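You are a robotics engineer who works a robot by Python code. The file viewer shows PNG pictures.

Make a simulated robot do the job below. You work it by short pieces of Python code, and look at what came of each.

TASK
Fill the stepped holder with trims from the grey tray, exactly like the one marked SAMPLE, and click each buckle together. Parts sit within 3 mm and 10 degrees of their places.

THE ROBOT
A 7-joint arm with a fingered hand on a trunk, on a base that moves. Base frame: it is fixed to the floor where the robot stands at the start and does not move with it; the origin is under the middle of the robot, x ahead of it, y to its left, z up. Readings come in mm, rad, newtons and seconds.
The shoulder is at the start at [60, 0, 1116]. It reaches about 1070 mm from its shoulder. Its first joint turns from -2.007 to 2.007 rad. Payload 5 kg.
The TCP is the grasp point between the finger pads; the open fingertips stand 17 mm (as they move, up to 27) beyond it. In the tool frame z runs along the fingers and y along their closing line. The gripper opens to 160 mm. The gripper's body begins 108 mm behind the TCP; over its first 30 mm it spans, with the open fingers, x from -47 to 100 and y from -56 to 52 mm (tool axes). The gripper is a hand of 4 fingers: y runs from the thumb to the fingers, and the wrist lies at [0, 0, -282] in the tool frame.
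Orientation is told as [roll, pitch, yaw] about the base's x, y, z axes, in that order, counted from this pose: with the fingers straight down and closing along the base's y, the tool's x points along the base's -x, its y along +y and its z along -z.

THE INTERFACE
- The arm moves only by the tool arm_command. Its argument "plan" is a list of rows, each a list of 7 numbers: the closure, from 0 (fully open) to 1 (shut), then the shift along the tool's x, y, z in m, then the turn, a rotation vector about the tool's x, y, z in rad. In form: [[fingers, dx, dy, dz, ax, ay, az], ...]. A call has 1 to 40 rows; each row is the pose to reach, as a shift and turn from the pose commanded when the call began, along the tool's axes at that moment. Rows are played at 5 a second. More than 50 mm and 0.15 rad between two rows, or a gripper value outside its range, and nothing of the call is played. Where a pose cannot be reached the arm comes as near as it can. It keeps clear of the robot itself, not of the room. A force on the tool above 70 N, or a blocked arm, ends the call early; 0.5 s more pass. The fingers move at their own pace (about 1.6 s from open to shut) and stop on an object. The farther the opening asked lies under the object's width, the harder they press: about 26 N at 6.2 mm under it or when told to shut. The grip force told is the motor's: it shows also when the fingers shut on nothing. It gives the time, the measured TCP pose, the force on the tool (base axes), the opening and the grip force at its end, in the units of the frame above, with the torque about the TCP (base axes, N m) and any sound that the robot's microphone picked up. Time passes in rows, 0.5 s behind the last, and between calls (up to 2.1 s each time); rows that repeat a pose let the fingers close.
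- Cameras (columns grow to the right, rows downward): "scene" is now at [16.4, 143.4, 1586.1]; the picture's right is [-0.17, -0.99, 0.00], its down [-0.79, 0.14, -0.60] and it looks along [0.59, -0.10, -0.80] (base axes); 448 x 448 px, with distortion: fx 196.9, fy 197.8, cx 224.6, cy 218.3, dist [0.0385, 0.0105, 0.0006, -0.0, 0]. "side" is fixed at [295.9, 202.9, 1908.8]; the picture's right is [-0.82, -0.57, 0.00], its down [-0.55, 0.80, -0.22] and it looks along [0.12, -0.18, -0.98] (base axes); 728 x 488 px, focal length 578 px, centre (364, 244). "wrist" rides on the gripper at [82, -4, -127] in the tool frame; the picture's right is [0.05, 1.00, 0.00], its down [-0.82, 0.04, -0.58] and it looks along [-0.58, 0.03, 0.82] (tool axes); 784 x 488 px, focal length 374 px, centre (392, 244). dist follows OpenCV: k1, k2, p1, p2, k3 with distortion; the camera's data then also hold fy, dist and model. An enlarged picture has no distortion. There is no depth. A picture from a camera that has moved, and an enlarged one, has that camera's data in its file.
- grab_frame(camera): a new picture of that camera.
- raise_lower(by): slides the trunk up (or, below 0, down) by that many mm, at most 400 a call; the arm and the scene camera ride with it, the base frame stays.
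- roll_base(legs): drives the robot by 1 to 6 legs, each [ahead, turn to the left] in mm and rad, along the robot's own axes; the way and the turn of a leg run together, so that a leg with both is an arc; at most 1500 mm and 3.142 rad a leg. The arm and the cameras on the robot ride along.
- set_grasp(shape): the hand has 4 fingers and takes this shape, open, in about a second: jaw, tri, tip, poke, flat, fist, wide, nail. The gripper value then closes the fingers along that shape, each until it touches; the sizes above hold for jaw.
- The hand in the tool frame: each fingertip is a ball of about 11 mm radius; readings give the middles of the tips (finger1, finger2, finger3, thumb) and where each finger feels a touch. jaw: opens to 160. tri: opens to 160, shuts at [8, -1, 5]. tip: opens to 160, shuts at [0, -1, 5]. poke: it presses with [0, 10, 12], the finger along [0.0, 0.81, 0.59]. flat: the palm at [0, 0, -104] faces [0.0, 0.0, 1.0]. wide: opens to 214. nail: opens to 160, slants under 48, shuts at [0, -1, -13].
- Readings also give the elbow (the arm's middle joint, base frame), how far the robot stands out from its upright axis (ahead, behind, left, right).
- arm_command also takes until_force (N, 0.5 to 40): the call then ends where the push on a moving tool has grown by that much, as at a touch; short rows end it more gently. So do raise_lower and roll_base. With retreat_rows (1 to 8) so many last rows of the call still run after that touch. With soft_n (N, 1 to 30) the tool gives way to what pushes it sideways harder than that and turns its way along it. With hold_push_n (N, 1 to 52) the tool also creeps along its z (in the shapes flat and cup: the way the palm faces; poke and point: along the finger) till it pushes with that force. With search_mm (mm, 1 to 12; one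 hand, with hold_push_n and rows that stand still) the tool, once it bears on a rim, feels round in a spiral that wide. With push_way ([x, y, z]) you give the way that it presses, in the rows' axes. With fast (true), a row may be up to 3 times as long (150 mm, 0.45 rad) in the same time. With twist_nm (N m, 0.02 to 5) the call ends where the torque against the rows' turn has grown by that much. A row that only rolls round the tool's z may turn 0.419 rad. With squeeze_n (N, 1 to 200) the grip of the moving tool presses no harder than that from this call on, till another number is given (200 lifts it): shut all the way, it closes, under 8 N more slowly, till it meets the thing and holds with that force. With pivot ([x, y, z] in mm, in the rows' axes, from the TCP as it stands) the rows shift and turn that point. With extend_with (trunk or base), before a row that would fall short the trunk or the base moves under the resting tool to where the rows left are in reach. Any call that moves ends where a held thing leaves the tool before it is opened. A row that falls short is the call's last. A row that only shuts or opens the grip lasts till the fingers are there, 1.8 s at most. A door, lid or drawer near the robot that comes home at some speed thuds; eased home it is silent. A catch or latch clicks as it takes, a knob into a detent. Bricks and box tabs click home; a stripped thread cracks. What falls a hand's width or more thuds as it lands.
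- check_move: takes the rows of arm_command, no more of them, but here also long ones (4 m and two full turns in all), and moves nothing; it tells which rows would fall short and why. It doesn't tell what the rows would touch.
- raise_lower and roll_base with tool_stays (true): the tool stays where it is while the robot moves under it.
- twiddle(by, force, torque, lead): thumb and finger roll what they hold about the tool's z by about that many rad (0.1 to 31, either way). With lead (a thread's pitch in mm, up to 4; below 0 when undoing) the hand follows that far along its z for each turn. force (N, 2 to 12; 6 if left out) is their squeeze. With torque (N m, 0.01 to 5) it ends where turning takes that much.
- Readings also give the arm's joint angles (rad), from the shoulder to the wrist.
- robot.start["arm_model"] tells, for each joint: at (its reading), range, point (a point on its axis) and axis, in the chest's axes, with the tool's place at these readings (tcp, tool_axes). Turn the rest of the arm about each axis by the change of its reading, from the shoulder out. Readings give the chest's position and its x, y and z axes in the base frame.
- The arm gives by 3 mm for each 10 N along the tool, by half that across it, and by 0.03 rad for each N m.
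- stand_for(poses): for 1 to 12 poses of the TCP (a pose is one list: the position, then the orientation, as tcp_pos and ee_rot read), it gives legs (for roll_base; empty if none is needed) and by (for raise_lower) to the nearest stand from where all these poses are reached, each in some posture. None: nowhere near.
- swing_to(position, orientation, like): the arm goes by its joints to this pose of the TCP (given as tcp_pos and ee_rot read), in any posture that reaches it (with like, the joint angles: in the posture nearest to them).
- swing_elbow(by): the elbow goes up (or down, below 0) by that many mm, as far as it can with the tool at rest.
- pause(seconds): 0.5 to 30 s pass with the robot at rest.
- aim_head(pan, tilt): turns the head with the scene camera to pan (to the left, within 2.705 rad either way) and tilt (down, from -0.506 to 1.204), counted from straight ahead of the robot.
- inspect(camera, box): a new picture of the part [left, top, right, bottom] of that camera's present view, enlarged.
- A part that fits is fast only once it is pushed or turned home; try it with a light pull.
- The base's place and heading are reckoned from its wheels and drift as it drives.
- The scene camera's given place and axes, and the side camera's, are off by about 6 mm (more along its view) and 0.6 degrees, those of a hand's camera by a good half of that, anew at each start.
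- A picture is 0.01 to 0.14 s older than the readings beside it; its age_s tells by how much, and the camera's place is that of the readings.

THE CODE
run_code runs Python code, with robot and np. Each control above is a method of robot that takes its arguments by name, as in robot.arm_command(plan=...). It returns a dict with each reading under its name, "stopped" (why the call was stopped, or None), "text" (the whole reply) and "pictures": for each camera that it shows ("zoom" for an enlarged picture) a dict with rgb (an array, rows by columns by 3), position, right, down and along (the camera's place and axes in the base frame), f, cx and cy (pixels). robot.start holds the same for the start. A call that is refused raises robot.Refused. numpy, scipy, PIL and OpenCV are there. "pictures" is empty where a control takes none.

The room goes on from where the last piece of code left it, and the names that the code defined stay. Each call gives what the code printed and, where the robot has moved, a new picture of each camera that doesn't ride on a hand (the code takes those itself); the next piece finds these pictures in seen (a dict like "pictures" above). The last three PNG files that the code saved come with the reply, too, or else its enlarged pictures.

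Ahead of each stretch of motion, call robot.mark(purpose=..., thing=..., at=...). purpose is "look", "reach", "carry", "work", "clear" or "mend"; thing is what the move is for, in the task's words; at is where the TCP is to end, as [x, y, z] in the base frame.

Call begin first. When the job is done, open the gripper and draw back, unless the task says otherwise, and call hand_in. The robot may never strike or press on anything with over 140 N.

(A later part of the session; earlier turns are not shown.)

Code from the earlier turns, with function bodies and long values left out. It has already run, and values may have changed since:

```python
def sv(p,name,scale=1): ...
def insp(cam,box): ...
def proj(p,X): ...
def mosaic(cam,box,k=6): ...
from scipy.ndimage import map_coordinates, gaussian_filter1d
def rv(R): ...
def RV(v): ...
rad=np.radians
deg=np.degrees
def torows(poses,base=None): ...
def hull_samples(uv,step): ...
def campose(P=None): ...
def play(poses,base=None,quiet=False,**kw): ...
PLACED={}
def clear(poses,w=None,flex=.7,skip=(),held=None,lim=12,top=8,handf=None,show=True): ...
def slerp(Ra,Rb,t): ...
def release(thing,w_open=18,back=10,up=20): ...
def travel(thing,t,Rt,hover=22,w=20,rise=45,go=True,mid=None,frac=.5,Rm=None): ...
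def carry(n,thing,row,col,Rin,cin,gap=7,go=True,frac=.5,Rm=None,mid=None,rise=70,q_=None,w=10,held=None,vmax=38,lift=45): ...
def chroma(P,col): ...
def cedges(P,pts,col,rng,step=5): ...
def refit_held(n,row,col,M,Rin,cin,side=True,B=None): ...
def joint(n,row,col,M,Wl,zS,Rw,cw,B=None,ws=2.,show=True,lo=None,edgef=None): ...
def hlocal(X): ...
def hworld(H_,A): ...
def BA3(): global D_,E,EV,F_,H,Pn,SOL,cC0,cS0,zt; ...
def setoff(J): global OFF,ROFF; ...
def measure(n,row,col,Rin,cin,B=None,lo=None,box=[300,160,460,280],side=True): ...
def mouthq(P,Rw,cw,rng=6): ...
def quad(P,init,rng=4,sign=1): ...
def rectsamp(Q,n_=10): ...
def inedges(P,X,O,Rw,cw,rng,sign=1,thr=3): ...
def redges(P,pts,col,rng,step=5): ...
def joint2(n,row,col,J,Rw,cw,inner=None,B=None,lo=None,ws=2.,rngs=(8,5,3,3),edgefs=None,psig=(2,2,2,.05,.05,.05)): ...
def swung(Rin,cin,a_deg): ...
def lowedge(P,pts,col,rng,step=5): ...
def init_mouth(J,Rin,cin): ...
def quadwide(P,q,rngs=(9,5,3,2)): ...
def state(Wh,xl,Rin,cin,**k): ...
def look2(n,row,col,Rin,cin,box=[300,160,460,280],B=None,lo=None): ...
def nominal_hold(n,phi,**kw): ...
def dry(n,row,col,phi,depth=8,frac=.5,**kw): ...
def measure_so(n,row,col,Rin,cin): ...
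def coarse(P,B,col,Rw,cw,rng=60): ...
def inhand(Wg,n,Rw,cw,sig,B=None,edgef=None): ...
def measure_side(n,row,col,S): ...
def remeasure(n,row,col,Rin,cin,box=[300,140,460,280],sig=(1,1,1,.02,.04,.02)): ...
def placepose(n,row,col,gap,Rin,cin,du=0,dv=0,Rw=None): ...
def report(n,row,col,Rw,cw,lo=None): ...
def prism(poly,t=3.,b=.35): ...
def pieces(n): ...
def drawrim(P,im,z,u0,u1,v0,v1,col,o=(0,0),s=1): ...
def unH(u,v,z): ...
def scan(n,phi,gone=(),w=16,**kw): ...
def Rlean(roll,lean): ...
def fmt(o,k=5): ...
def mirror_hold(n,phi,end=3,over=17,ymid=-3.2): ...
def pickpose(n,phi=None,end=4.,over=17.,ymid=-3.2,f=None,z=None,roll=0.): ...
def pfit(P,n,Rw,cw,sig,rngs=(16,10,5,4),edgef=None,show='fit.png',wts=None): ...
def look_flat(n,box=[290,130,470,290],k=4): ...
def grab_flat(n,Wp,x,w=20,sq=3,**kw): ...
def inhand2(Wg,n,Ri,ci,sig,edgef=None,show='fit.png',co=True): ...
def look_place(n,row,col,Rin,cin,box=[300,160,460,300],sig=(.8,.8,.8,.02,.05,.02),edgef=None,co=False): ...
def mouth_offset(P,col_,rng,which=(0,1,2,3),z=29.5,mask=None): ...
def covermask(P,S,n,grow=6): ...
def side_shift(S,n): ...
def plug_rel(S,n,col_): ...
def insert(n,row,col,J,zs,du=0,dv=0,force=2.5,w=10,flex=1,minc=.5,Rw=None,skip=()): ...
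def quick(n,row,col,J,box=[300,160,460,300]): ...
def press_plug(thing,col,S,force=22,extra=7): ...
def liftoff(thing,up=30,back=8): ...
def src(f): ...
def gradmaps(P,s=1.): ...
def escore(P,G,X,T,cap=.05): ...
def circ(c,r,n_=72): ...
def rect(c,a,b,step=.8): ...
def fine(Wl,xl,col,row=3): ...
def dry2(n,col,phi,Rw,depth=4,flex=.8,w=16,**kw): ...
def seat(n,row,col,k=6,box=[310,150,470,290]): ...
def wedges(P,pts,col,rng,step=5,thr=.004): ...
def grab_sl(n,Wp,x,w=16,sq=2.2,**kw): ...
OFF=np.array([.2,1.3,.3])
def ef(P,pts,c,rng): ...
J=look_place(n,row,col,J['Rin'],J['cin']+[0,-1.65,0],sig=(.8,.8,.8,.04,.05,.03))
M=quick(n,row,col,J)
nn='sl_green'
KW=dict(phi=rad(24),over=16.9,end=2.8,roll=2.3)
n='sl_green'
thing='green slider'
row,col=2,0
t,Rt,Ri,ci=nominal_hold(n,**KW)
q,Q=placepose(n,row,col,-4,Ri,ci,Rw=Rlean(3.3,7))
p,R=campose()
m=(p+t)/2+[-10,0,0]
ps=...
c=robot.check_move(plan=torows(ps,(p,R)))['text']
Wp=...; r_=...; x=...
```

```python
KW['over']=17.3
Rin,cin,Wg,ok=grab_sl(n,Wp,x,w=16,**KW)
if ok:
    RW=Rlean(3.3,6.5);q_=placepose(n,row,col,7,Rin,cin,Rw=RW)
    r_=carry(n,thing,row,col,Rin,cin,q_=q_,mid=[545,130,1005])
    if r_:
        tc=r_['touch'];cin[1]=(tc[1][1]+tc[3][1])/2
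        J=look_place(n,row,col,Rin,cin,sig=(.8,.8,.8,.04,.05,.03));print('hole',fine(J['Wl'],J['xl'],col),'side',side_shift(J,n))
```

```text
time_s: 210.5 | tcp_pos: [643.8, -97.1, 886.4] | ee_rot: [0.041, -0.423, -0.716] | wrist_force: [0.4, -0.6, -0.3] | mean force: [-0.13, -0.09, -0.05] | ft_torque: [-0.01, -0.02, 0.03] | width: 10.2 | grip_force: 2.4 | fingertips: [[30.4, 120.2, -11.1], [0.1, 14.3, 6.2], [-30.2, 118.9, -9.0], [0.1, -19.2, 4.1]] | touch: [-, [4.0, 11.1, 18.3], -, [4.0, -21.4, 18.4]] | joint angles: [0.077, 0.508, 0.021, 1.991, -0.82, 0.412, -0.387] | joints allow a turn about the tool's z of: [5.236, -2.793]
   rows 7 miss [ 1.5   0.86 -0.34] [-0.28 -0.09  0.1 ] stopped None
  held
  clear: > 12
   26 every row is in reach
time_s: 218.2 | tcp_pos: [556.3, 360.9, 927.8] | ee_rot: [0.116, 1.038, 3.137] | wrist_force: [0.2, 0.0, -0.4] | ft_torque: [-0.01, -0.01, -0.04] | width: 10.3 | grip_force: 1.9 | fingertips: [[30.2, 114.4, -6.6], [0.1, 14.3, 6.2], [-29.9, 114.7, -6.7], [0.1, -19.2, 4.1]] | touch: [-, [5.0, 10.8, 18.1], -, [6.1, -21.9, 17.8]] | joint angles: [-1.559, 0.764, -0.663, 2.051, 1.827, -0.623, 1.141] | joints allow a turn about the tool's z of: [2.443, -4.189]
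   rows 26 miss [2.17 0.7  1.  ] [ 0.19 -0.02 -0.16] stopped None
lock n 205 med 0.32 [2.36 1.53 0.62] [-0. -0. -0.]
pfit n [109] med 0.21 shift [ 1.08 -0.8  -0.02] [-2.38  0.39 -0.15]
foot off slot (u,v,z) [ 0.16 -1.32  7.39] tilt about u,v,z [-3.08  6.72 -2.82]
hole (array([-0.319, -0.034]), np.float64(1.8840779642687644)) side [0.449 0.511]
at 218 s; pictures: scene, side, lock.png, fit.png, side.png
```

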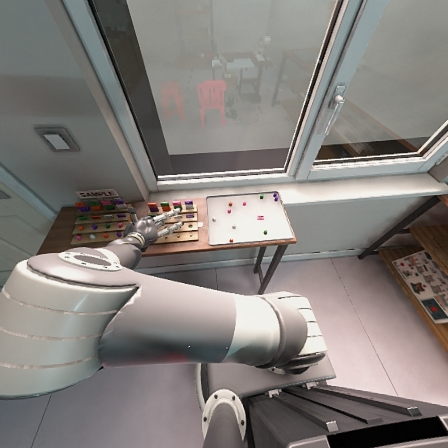

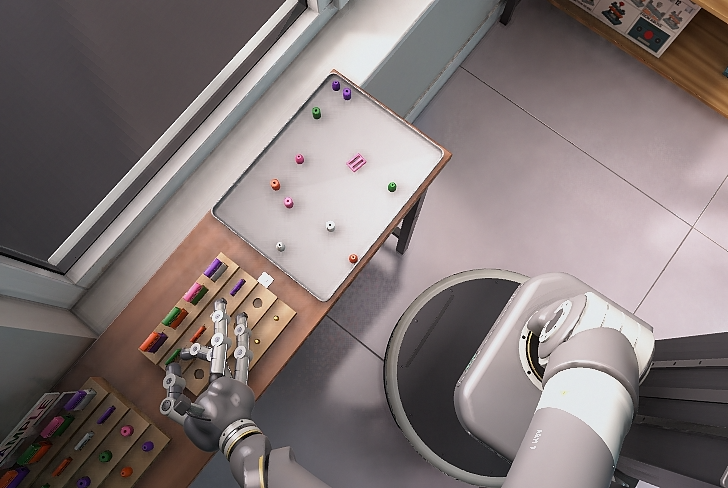

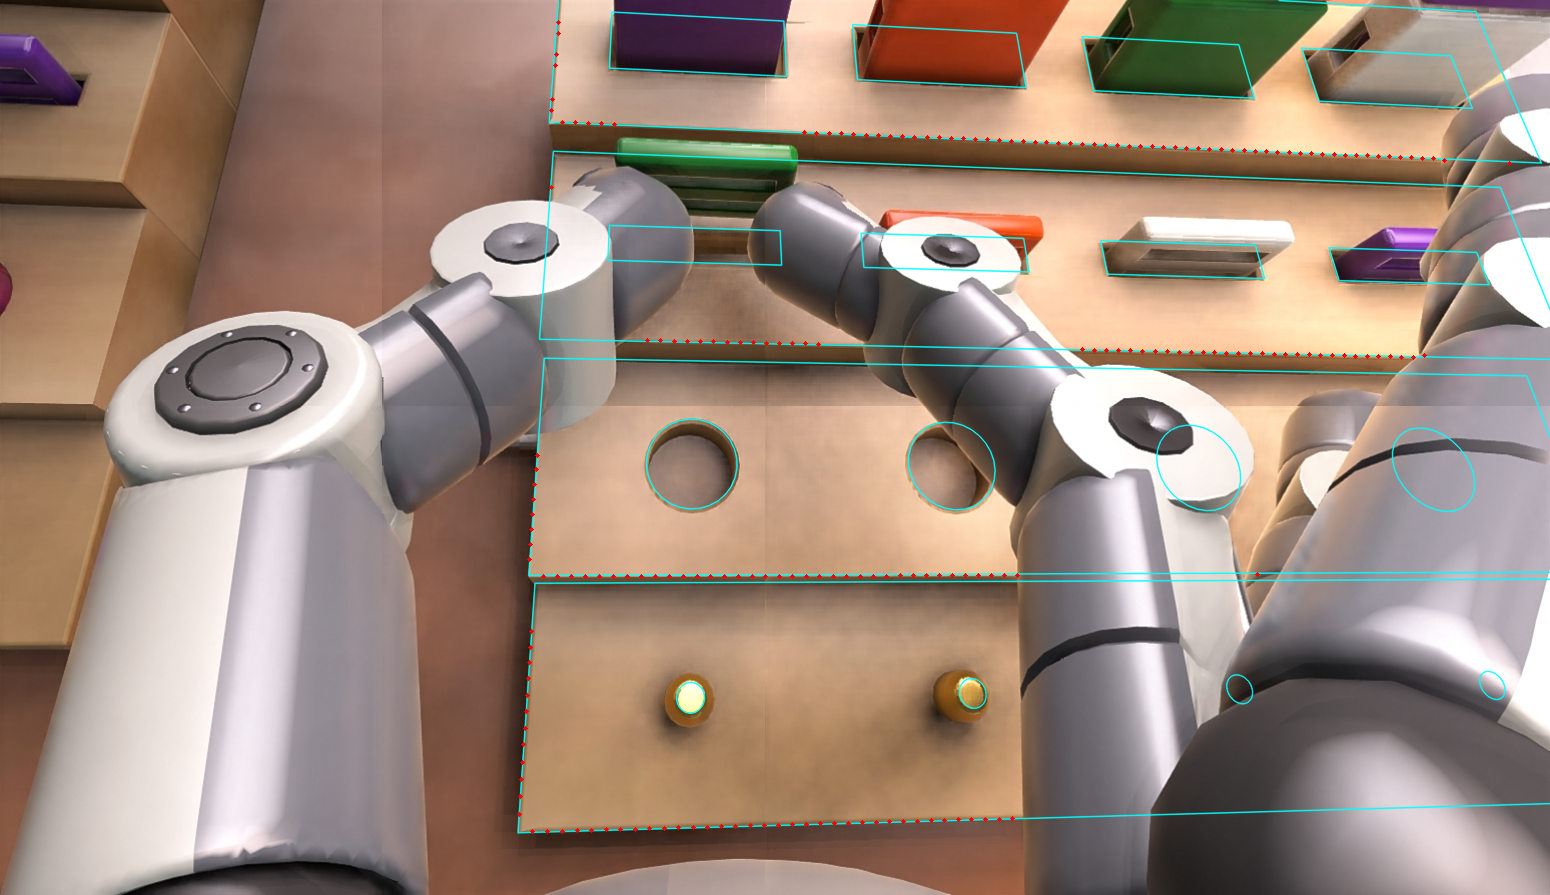

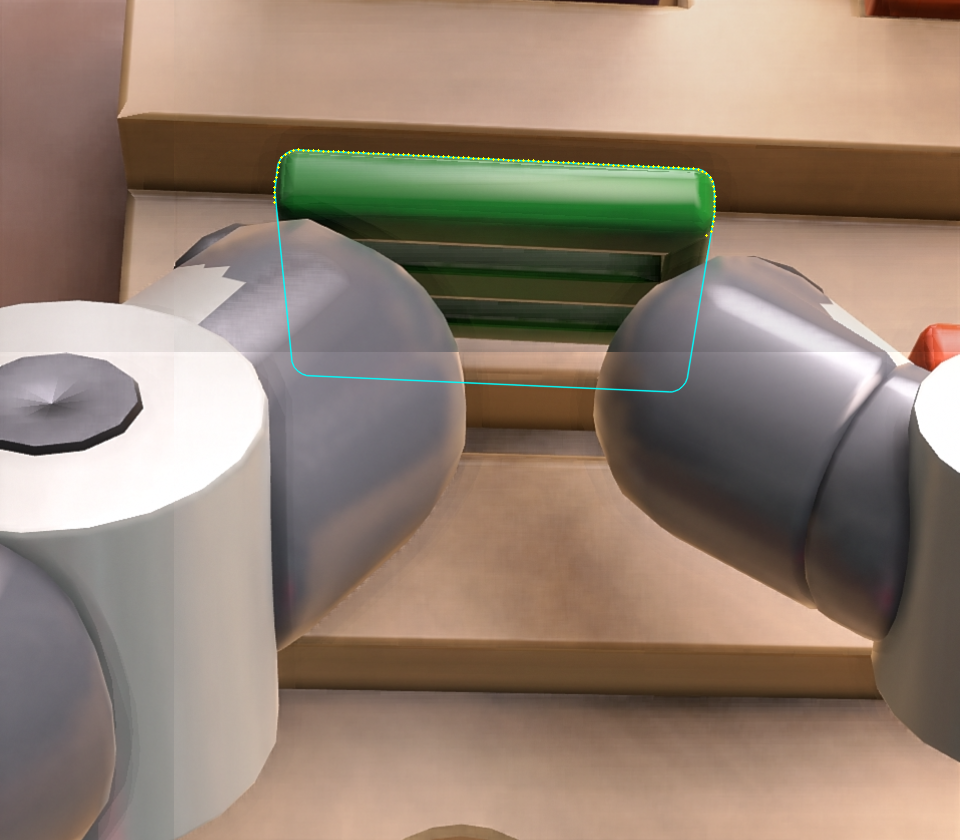

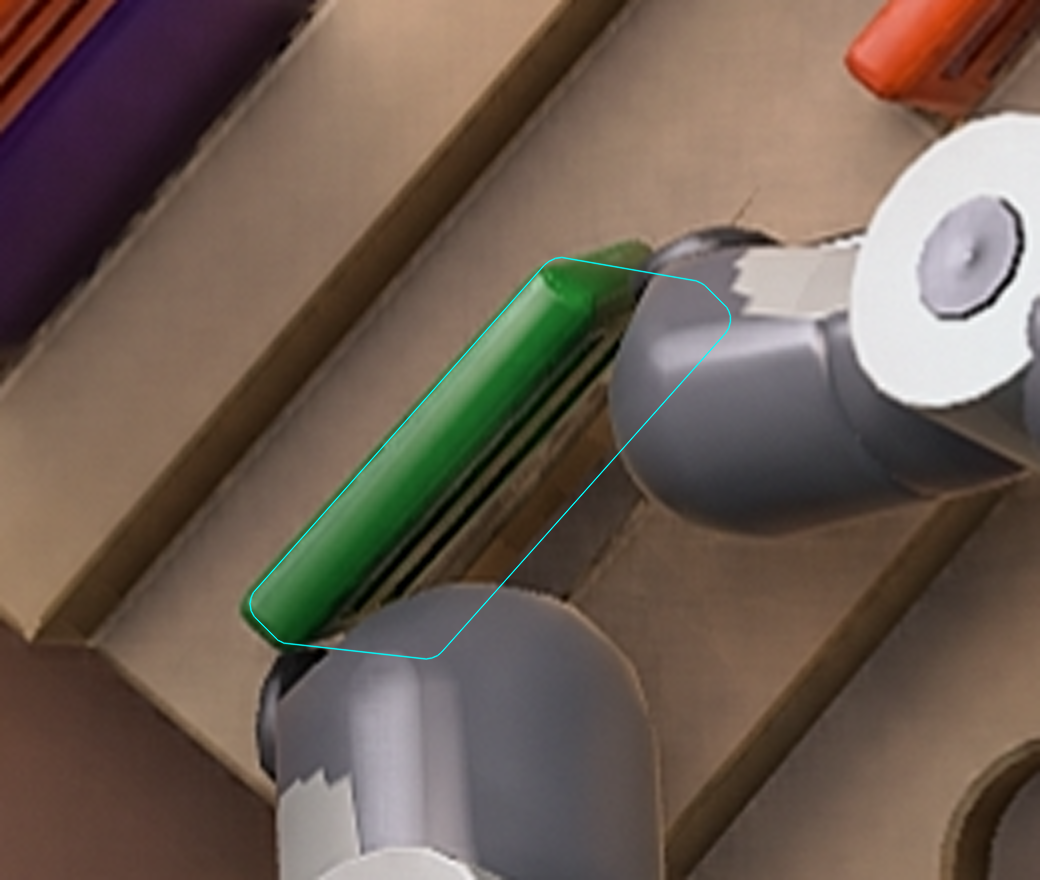

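```python
Ri2=J['Rin']@RV(np.array([0,rad(-13),0]));top=J['cin']+J['Rin'][:,0]*10;ci2=top-Ri2[:,0]*10
J=look_place(n,row,col,Ri2,ci2,sig=(.8,.8,.8,.04,.08,.03));print('hole',fine(J['Wl'],J['xl'],col),'side',side_shift(J,n));print(J['cin'],deg(rv(Rin.T@J['Rin'])))
for rl in[(0,3),(1,3),(2,0),(2,2),(1,5),(3,0),(2,4)]:
    q,Q=placepose(n,row,col,-3.8,J['Rin'],J['cin'],Rw=Rlean(*rl));print(rl,end='');clear([(q,Q,1)],w=9,flex=.8,skip=(n,),top=4)
```

```text
lock n 206 med 0.34 [2.35 1.53 0.63] [-0. -0. -0.]
pfit n [140] med 0.12 shift [-0.05 -0.02 -0.34] [-0.11 -2.06  0.09]
foot off slot (u,v,z) [ 5.89 -1.62  7.42] tilt about u,v,z [-3.51 -8.34 -2.51]
hole (array([-0.32 , -0.028]), np.float64(1.8846388151161169)) side [0.472 0.725]
[ 1.996 -4.724 23.68 ] [ -2.506 -14.662   0.245]
(0, 3)  clear: idle-/step3 3.1@0, nails/step2 4.2@0, thumb/step2 6.9@0, finger/step2 7.6@0
(1, 3)  clear: nails/step2 4.2@0, idle-/step3 5.2@0, thumb/step2 6.7@0, finger/step2 7.9@0
(2, 0)  clear: nails/step2 3.4@0, idle-/step3 5.0@0, thumb/step2 5.6@0, finger/step2 7.5@0
(2, 2)  clear: nails/step2 3.7@0, thumb/step2 6.2@0, idle-/step3 6.5@0, finger/step2 8.0@0
(1, 5)  clear: nails/step2 4.5@0, idle-/step3 6.6@0, thumb/step2 7.2@0, finger/step2 8.4@0
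(3, 0)  clear: nails/step2 3.1@0, thumb/step2 5.4@0, idle-/step3 7.1@0, finger/step2 7.9@0
(2, 4)  clear: nails/step2 4.1@0, thumb/step2 6.7@0, idle-/step3 8.0@0, finger/step2 8.5@0
at 218 s; pictures: lock.png, fit.png, side.png
```

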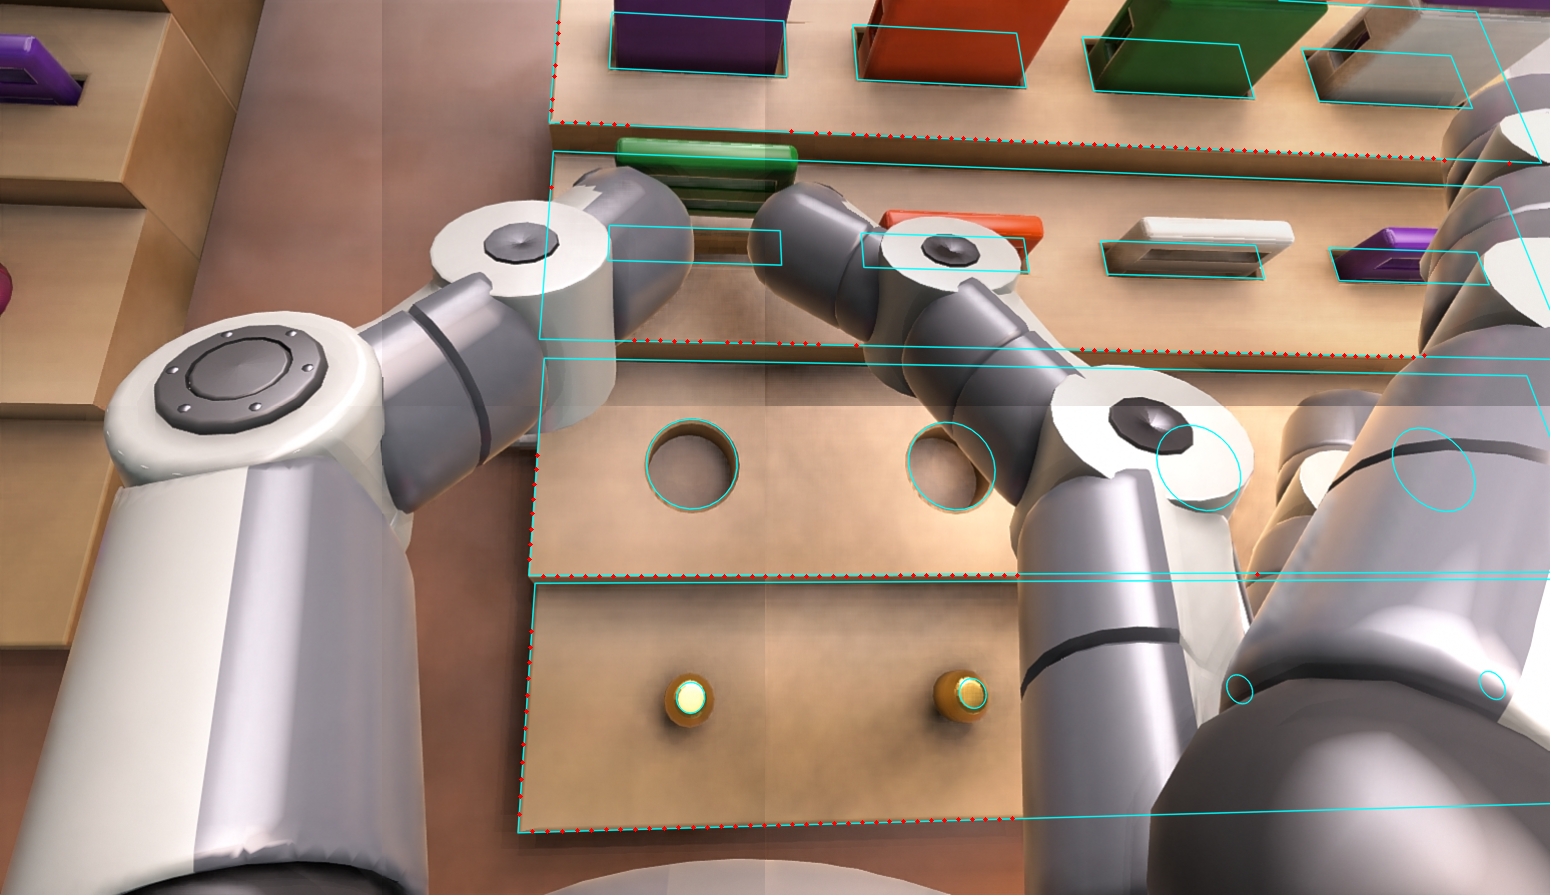

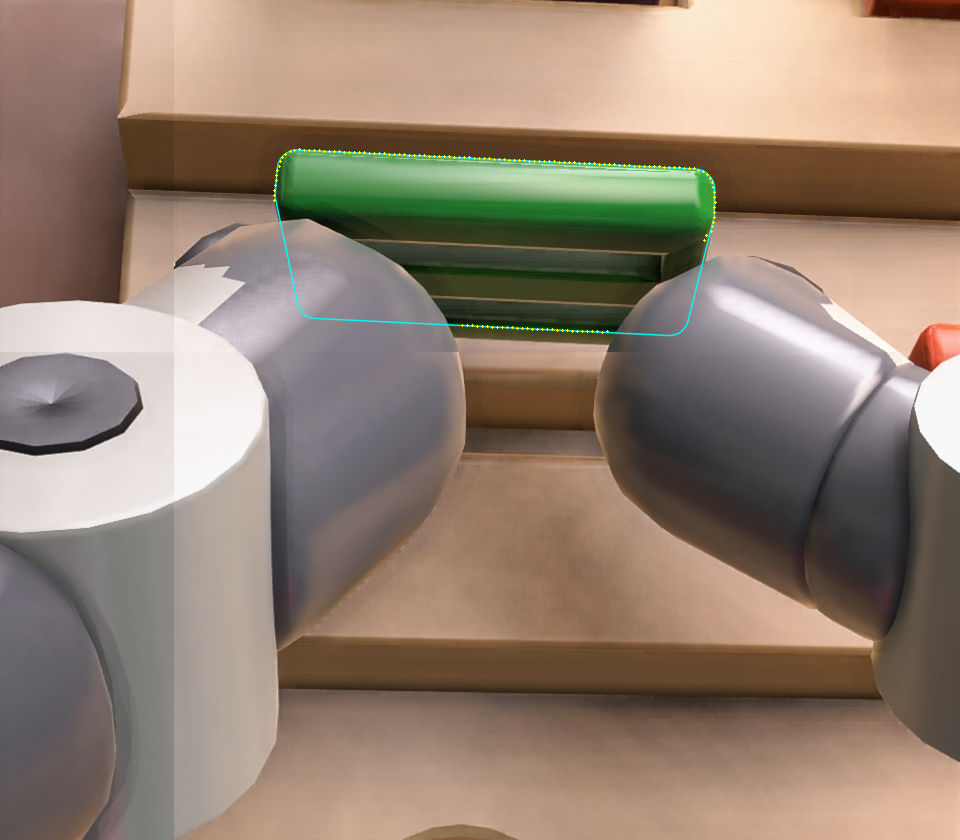

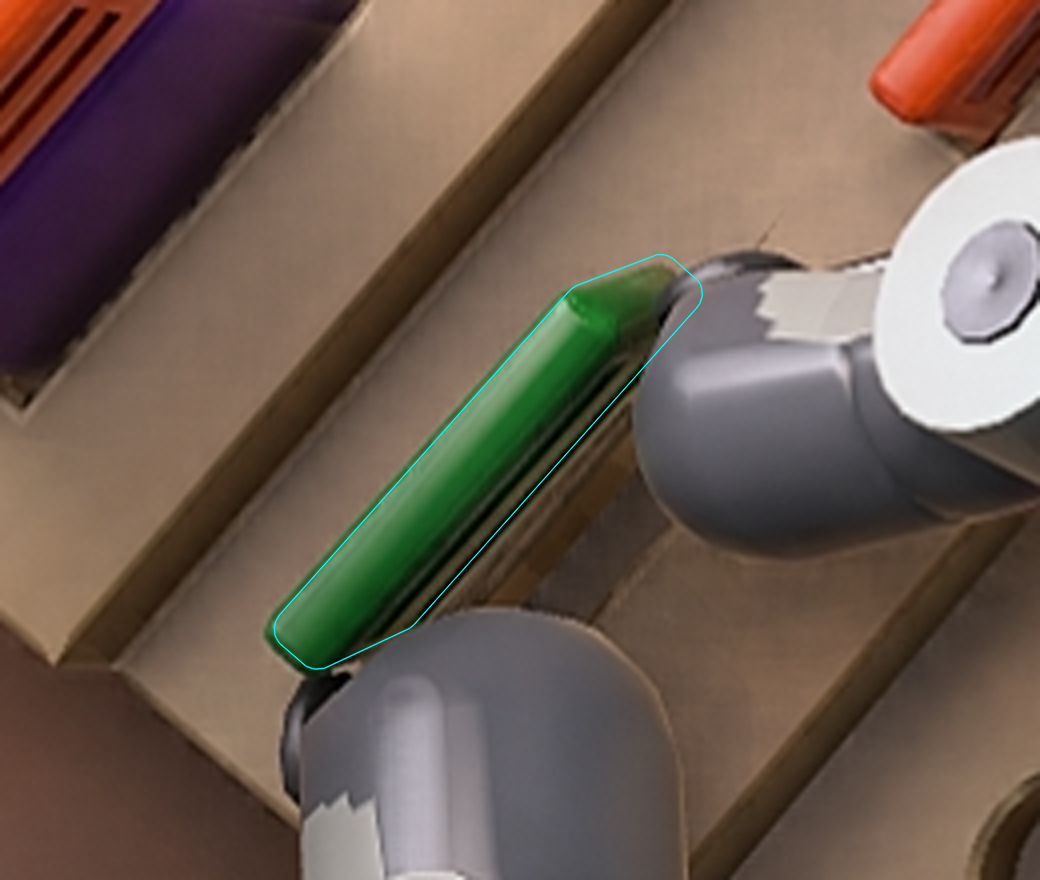

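```python
def sedges(P,pts,col,rng,step=5):
    """strongest colour step near the outline; the fingers' place in the picture is left out"""
    rng=min(rng,5);p,N=hull_samples(proj(P,pts),step);n_=N[:,:2];t=np.arange(-rng,rng+.01,.25);q=p[:,None]+n_[:,None]*t[None,:,None]
    prof=np.stack([map_coordinates(P['rgb'][...,c],[q[...,1],q[...,0]],order=1,mode='nearest',output=np.float32) for c in range(3)])
    G=np.sqrt((gaussian_filter1d(prof,3,axis=2,order=1)**2).sum(0));k=G.argmax(1);e=p+n_*t[k][:,None]
    ok=(k>1)&(k<len(t)-2)&(G.max(1)>1.5)&((e[:,1]<np.where(e[:,0]<500,205,240))|((e[:,0]>BX[0])&(e[:,0]<BX[1])))
    return e[ok],N[ok]
BX=(475,590)
Ri2=J['Rin']@RV(np.array([0,rad(2.9),0]));top=J['cin']+J['Rin'][:,0]*10;ci2=top-Ri2[:,0]*10
J=look_place(n,row,col,Ri2,ci2,sig=(.8,.8,.8,.04,.08,.03),edgef=sedges);print('hole',fine(J['Wl'],J['xl'],col),'side',side_shift(J,n));print(J['cin'],deg(rv(Rin.T@J['Rin'])))
for rl in[(1,3),(2,0),(2,2),(2,4)]:
    q,Q=placepose(n,row,col,-3.8,J['Rin'],J['cin'],Rw=Rlean(*rl));print(rl,end='');clear([(q,Q,1)],w=9,flex=.8,skip=(n,),top=4)
```

```text
lock n 202 med 0.35 [2.35 1.53 0.62] [-0. -0. -0.]
pfit n [133] med 0.23 shift [ 0.08 -0.08  0.08] [-0.29  0.2   0.57]
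foot off slot (u,v,z) [ 4.66 -1.77  7.37] tilt about u,v,z [-4.   -5.23 -2.91]
hole (array([-0.317, -0.026]), np.float64(1.885468712210257)) side [0.478 0.607]
[ 1.706 -4.642 23.17 ] [ -2.852 -11.551   0.719]
(1, 3)  clear: idle-/step3 1.5@0, nails/step2 3.6@0, thumb/step2 5.9@0, finger/step2 6.8@0
(2, 0)  clear: idle-/step3 1.5@0, nails/step2 2.9@0, thumb/step2 4.8@0, finger/step2 6.4@0
(2, 2)  clear: idle-/step3 2.9@0, nails/step2 3.2@0, thumb/step2 5.3@0, finger/step2 6.9@0
(2, 4)  clear: nails/step2 3.6@0, idle-/step3 4.3@0, thumb/step2 5.9@0, finger/step2 7.4@0
at 218 s; pictures: lock.png, fit.png, side.png
```

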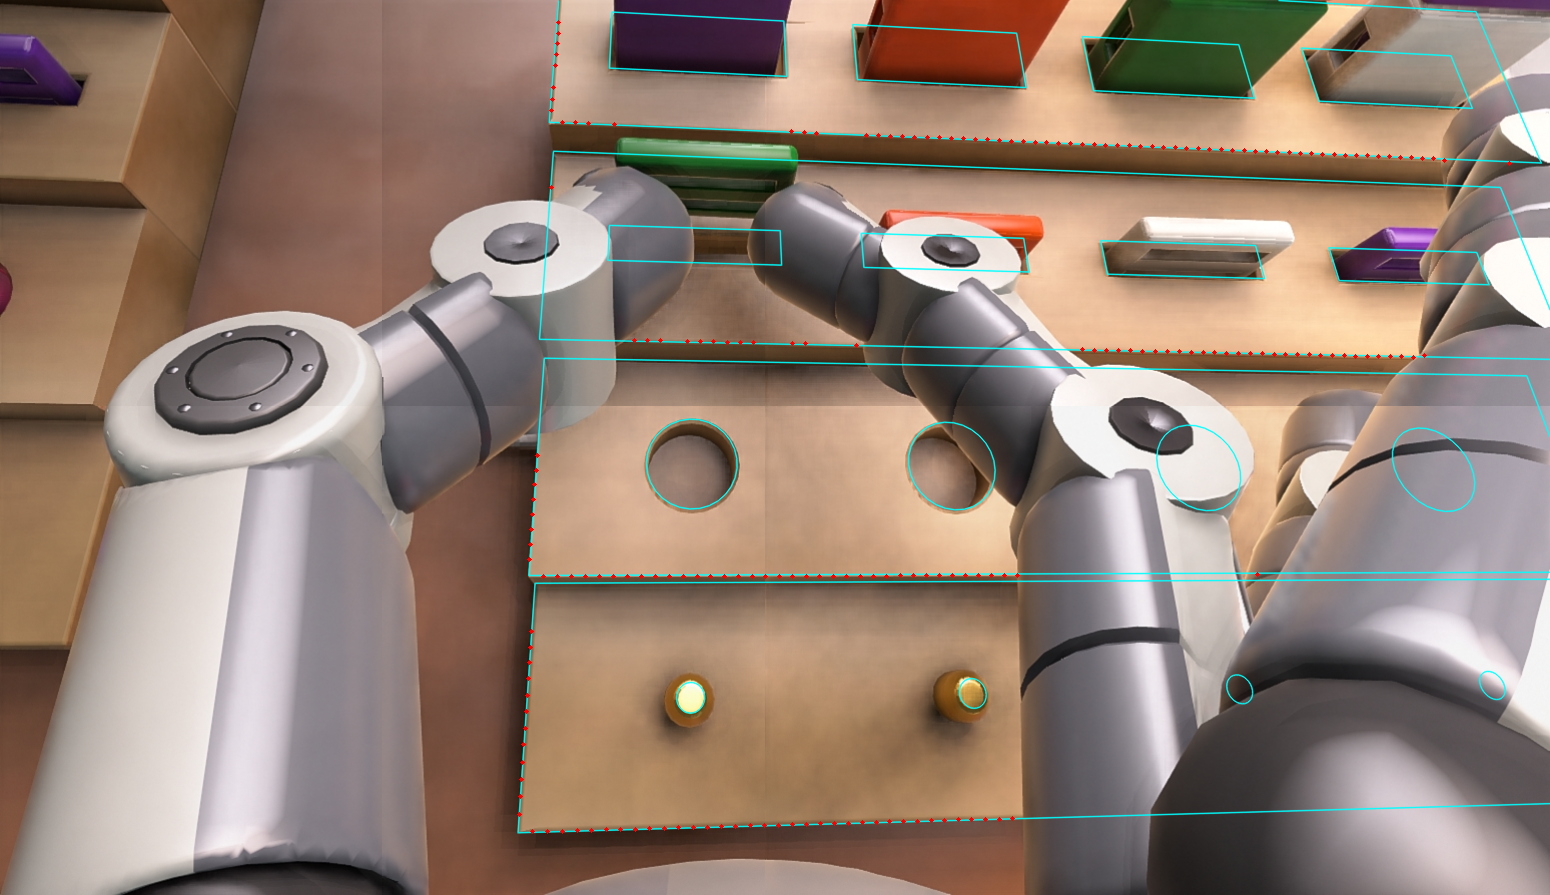

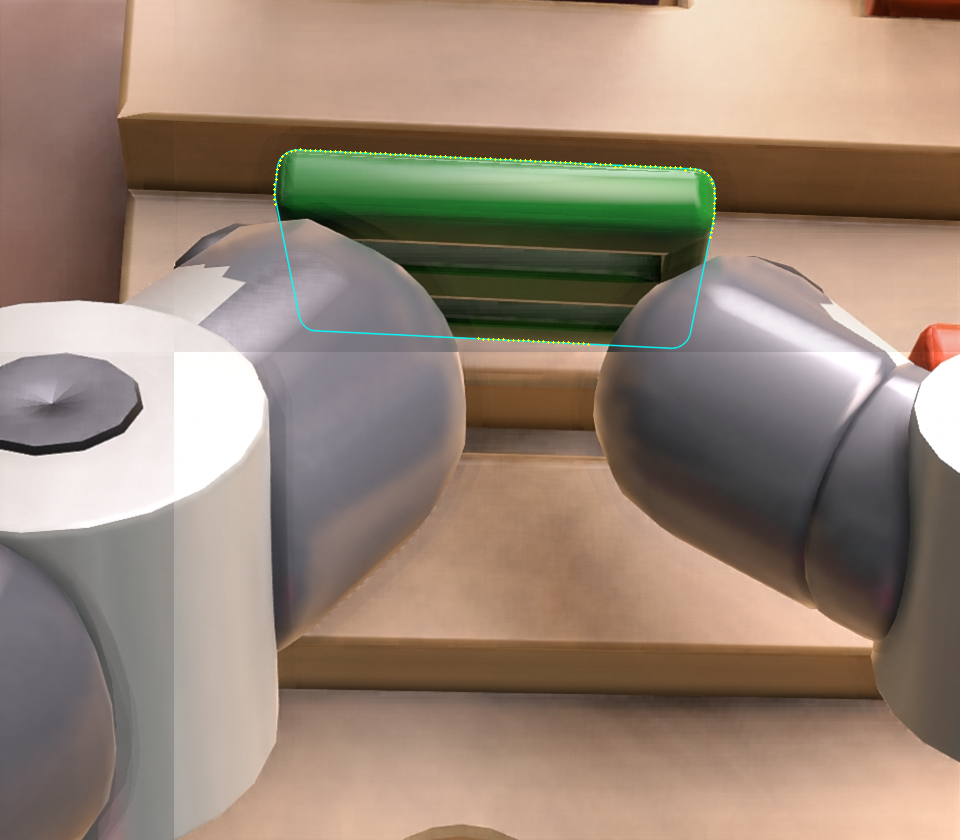

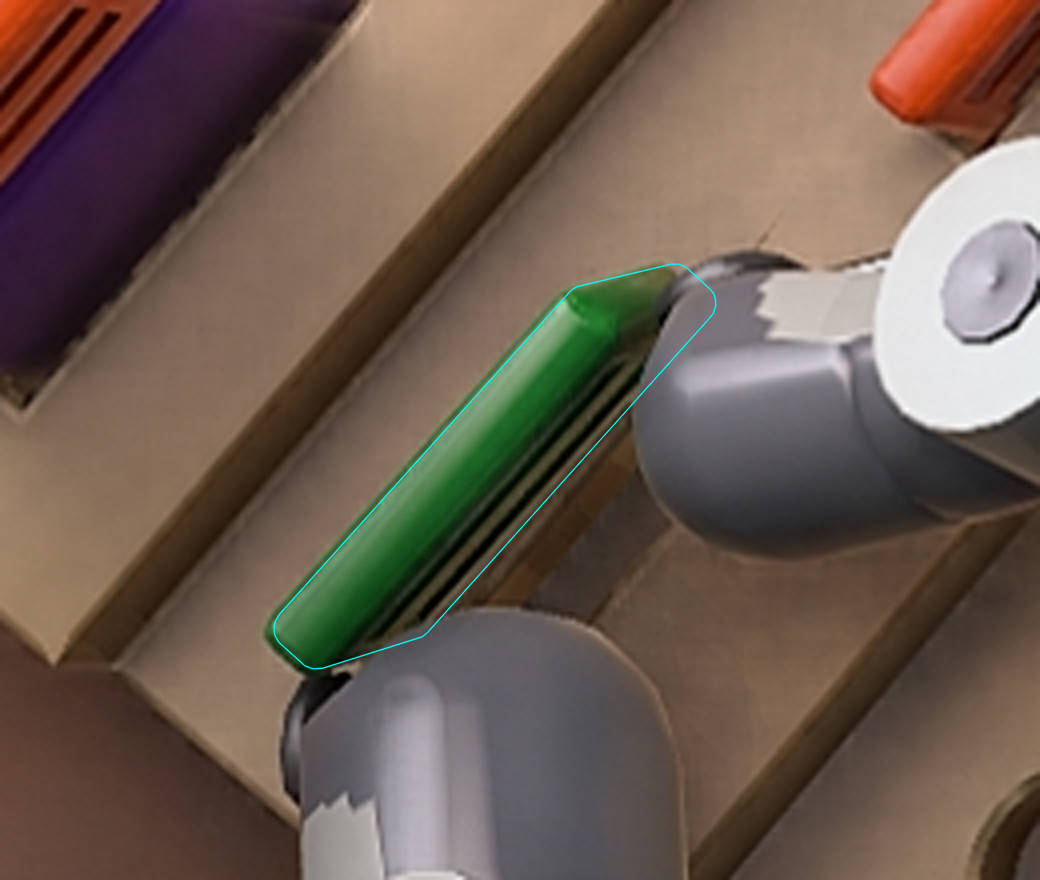

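```python
RW=Rlean(2.4,2.5);q,Q=placepose(n,row,col,2.2,J['Rin'],J['cin'],du=-.3,dv=-.6,Rw=RW);pL,RL=J['pL'],J['RL']
robot.mark(purpose='carry',thing=thing,at=list(map(float,q+OFF-[0,0,6])))
ps=[(pL+(q-pL)*[a,a,b],slerp(RL,Q,a),1.) for a,b in[(.2,.05),(.5,.2),(.8,.45),(1,.75),(1,1)]]
clear(ps,w=9,flex=.8,skip=(n,));c=robot.check_move(plan=torows(ps,(pL,RL)))['text'][:40];print(c)
if c.startswith('every'):
    r_=play(ps,(pL,RL))
    J=look_place(n,row,col,J['Rin'],J['cin'],sig=(.8,.8,.8,.04,.08,.03),edgef=sedges);print('hole',fine(J['Wl'],J['xl'],col),'side',side_shift(J,n))
```

```text
clear: nails/step2 9.2@4, idle-/step3 10.1@4, finger/sl_orange 10.3@4, thumb/step2 11.4@4, idle-/step2 11.6@4
every row is in reach
fingertips at the 
time_s: 219.4 | tcp_pos: [554.9, 360.8, 924.7] | ee_rot: [0.06, 0.905, 3.134] | wrist_force: [-0.3, -0.1, 0.7] | ft_torque: [-0.03, 0.03, -0.03] | width: 10.3 | grip_force: 2.7 | fingertips: [[30.2, 114.4, -6.6], [0.1, 14.3, 6.2], [-29.9, 114.7, -6.7], [0.1, -19.2, 4.1]] | touch: [-, [5.1, 11.0, 18.5], -, [6.0, -21.6, 17.7]] | joint angles: [-1.471, 0.663, -0.62, 2.066, 1.824, -0.499, 0.969] | joints allow a turn about the tool's z of: [2.967, -4.014]
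   rows 5 miss [1.75 3.76 0.69] [-0.28  0.03 -0.08] stopped None
lock n 205 med 0.29 [2.   1.58 0.47] [-0. -0. -0.]
pfit n [132] med 0.23 shift [-0.12 -0.1  -0.09] [-0.3  -0.4   0.66]
foot off slot (u,v,z) [-0.43 -0.96  2.9 ] tilt about u,v,z [-3.32  2.08 -0.39]
hole (array([-0.306, -0.021]), np.float64(1.9222041808678283)) side [0.603 0.636]
at 219 s; pictures: scene, side, lock.png, fit.png, side.png
```

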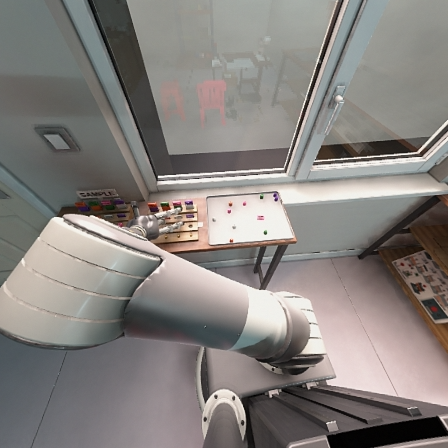

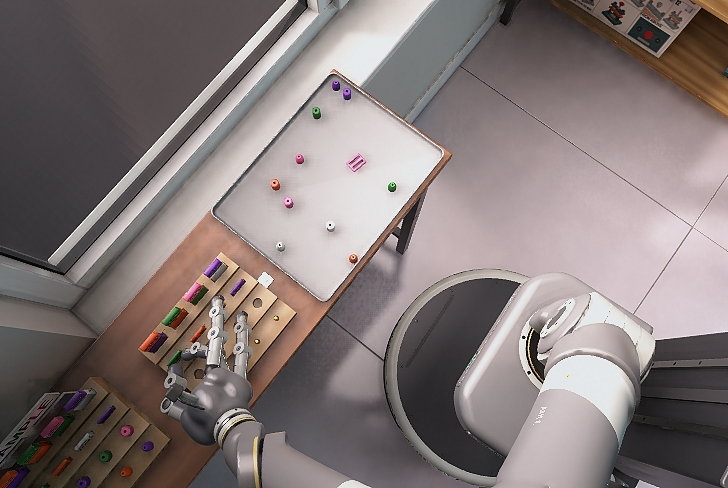

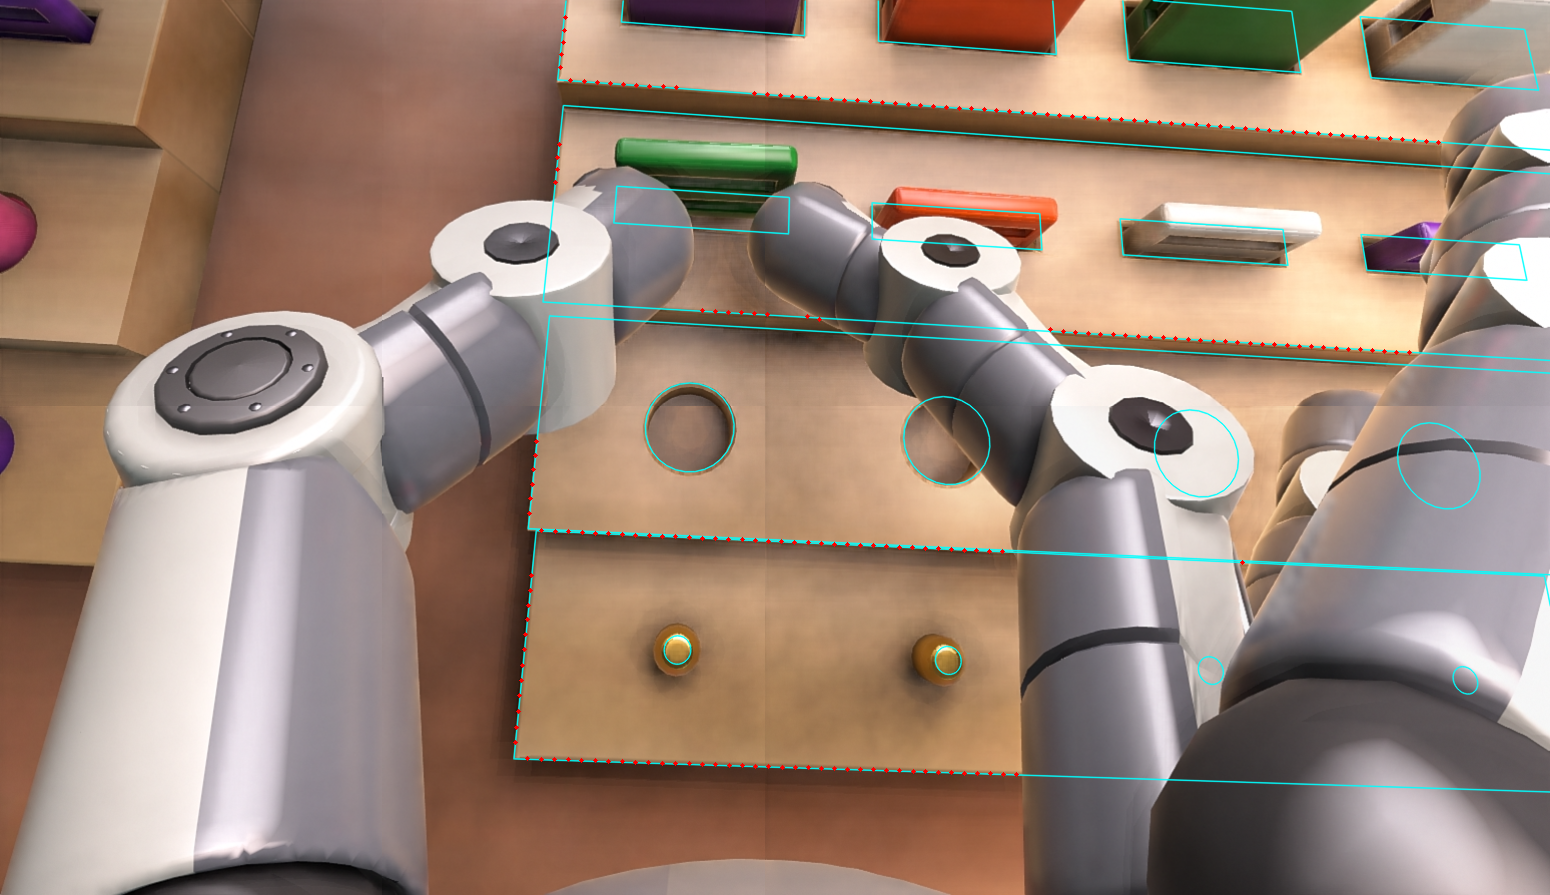

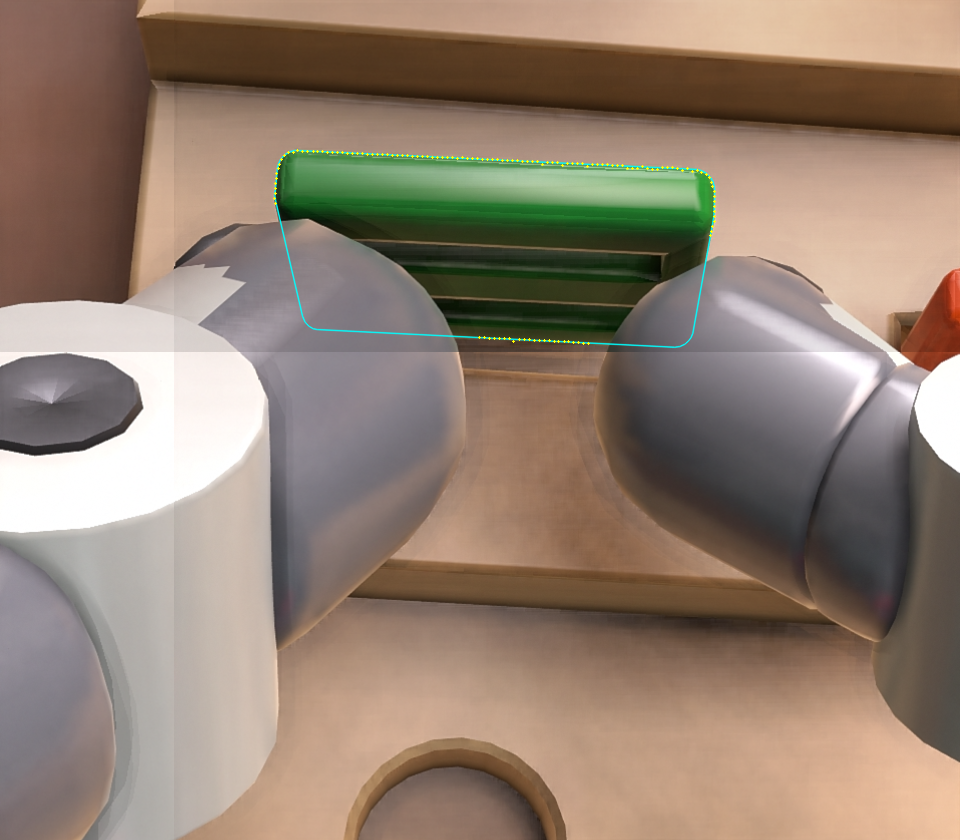

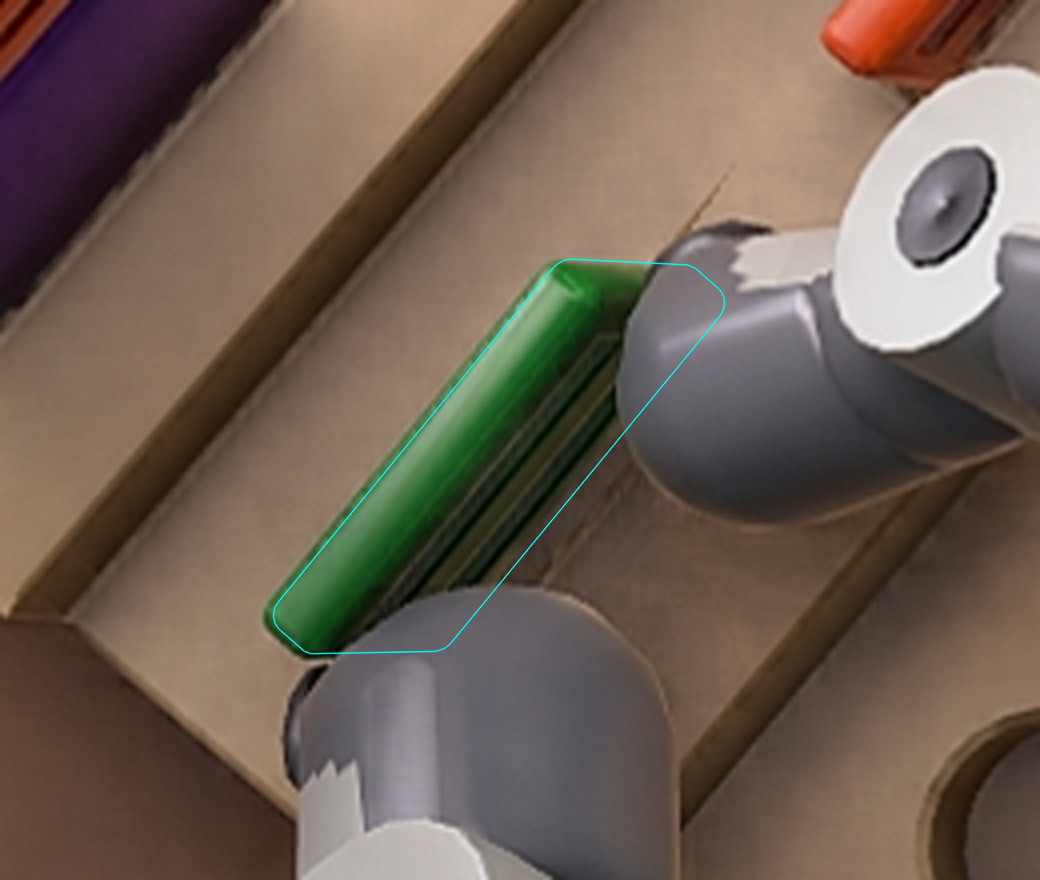

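```python
r_=insert(n,row,col,J,[1.2,-.5,-2.2,-3.5,-4.3],du=-.38,dv=-.65,w=9,flex=.8,Rw=J['Rw'])
M=quick(n,row,col,J);print('hole',fine(M['Wl'],M['xl'],col))
```

```text
clear: nails/step2 2.8@4, idle-/step3 4.2@4, thumb/step2 4.9@4, finger/step2 6.9@4
time_s: 220.8 | tcp_pos: [555.1, 360.4, 918.1] | ee_rot: [0.06, 0.905, 3.133] | wrist_force: [0.6, 1.3, -0.3] | ft_torque: [0.01, -0.02, -0.03] | width: 10.3 | grip_force: 1.7 | fingertips: [[30.2, 114.4, -6.6], [0.1, 14.3, 6.2], [-29.9, 114.7, -6.7], [0.1, -19.2, 4.1]] | touch: [-, [4.7, 11.1, 17.6], -, [6.2, -20.9, 17.5]] | joint angles: [-1.471, 0.686, -0.62, 2.063, 1.805, -0.49, 0.998] | joints allow a turn about the tool's z of: [2.967, -4.014]
   rows 5 miss [2.18 3.02 0.46] [-0.03  0.03 -0.09] stopped None
lock n 197 med 0.35 [ 2.23  0.23 -0.18] [-0. -0.  0.]
foot off slot (u,v,z) [-0.22 -0.25 -5.27] tilt about u,v,z [-3.38  2.06 -0.34]
hole (array([-0.398,  0.031]), np.float64(1.9170361880935827))
at 221 s; pictures: scene, side, a.png
```

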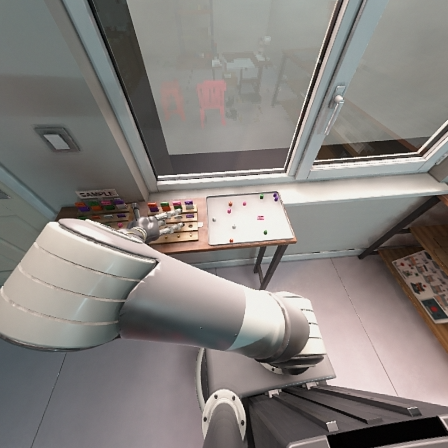

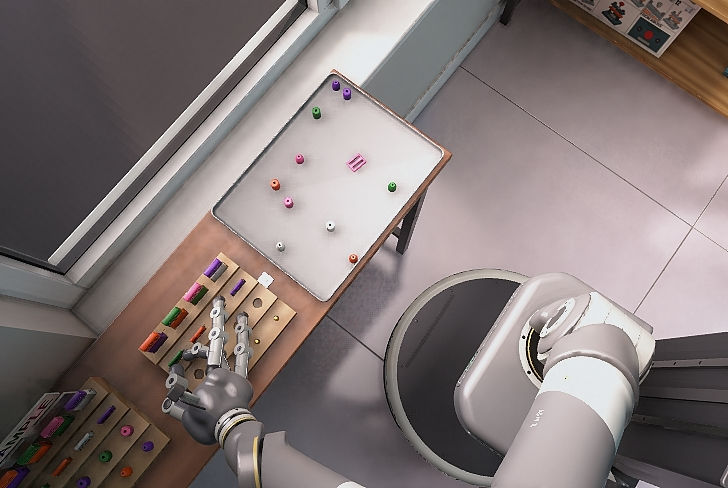

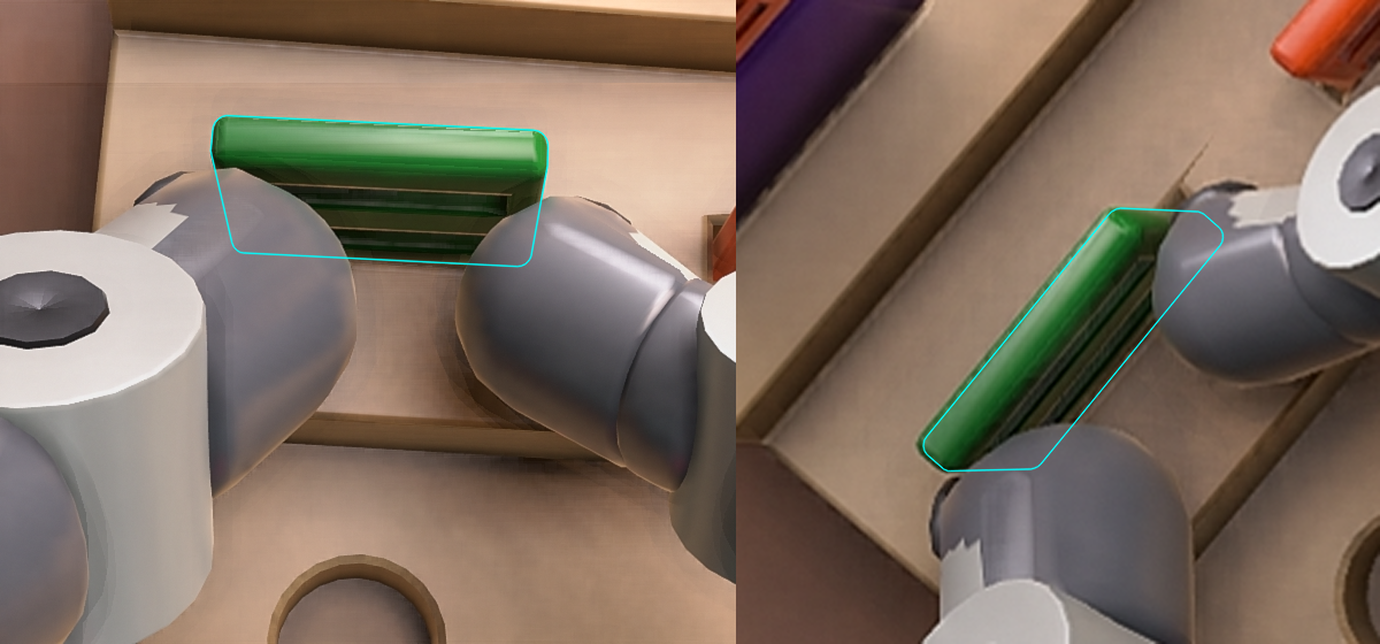

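```python
setoff(M);PLACED[n]=(2,0)
r_=release(thing,w_open=19,back=8,up=24);print(r_.get('heard'))
Wh=seat(n,row,col)
Wf=mosaic('wrist',[0,0,784,488],k=2);sv(Wf['rgb'],'a.png')
z=insp('side',[0,360,190,488]);sv(z['rgb'],'b.png',1.5)
```

```text
OFF [ 0.32  2.2  -0.27] [-0. -0.  0.]
   rows 4 miss [0.76 0.52 1.9 ] [0.14 0.05 0.05] stopped None
None
lock n 236 med 0.3 [3.09 0.17 2.31] [-0. -0. -0.]
pfit n [95] med 0.03 shift [-1.51  0.46  0.  ] [-0.13  0.03  0.41]
foot off slot (u,v,z) [ -0.01   0.38 -10.51] tilt about u,v,z [-0.41  0.03 -0.13]
at 223 s; pictures: scene, side, fit.png, a.png, b.png
```

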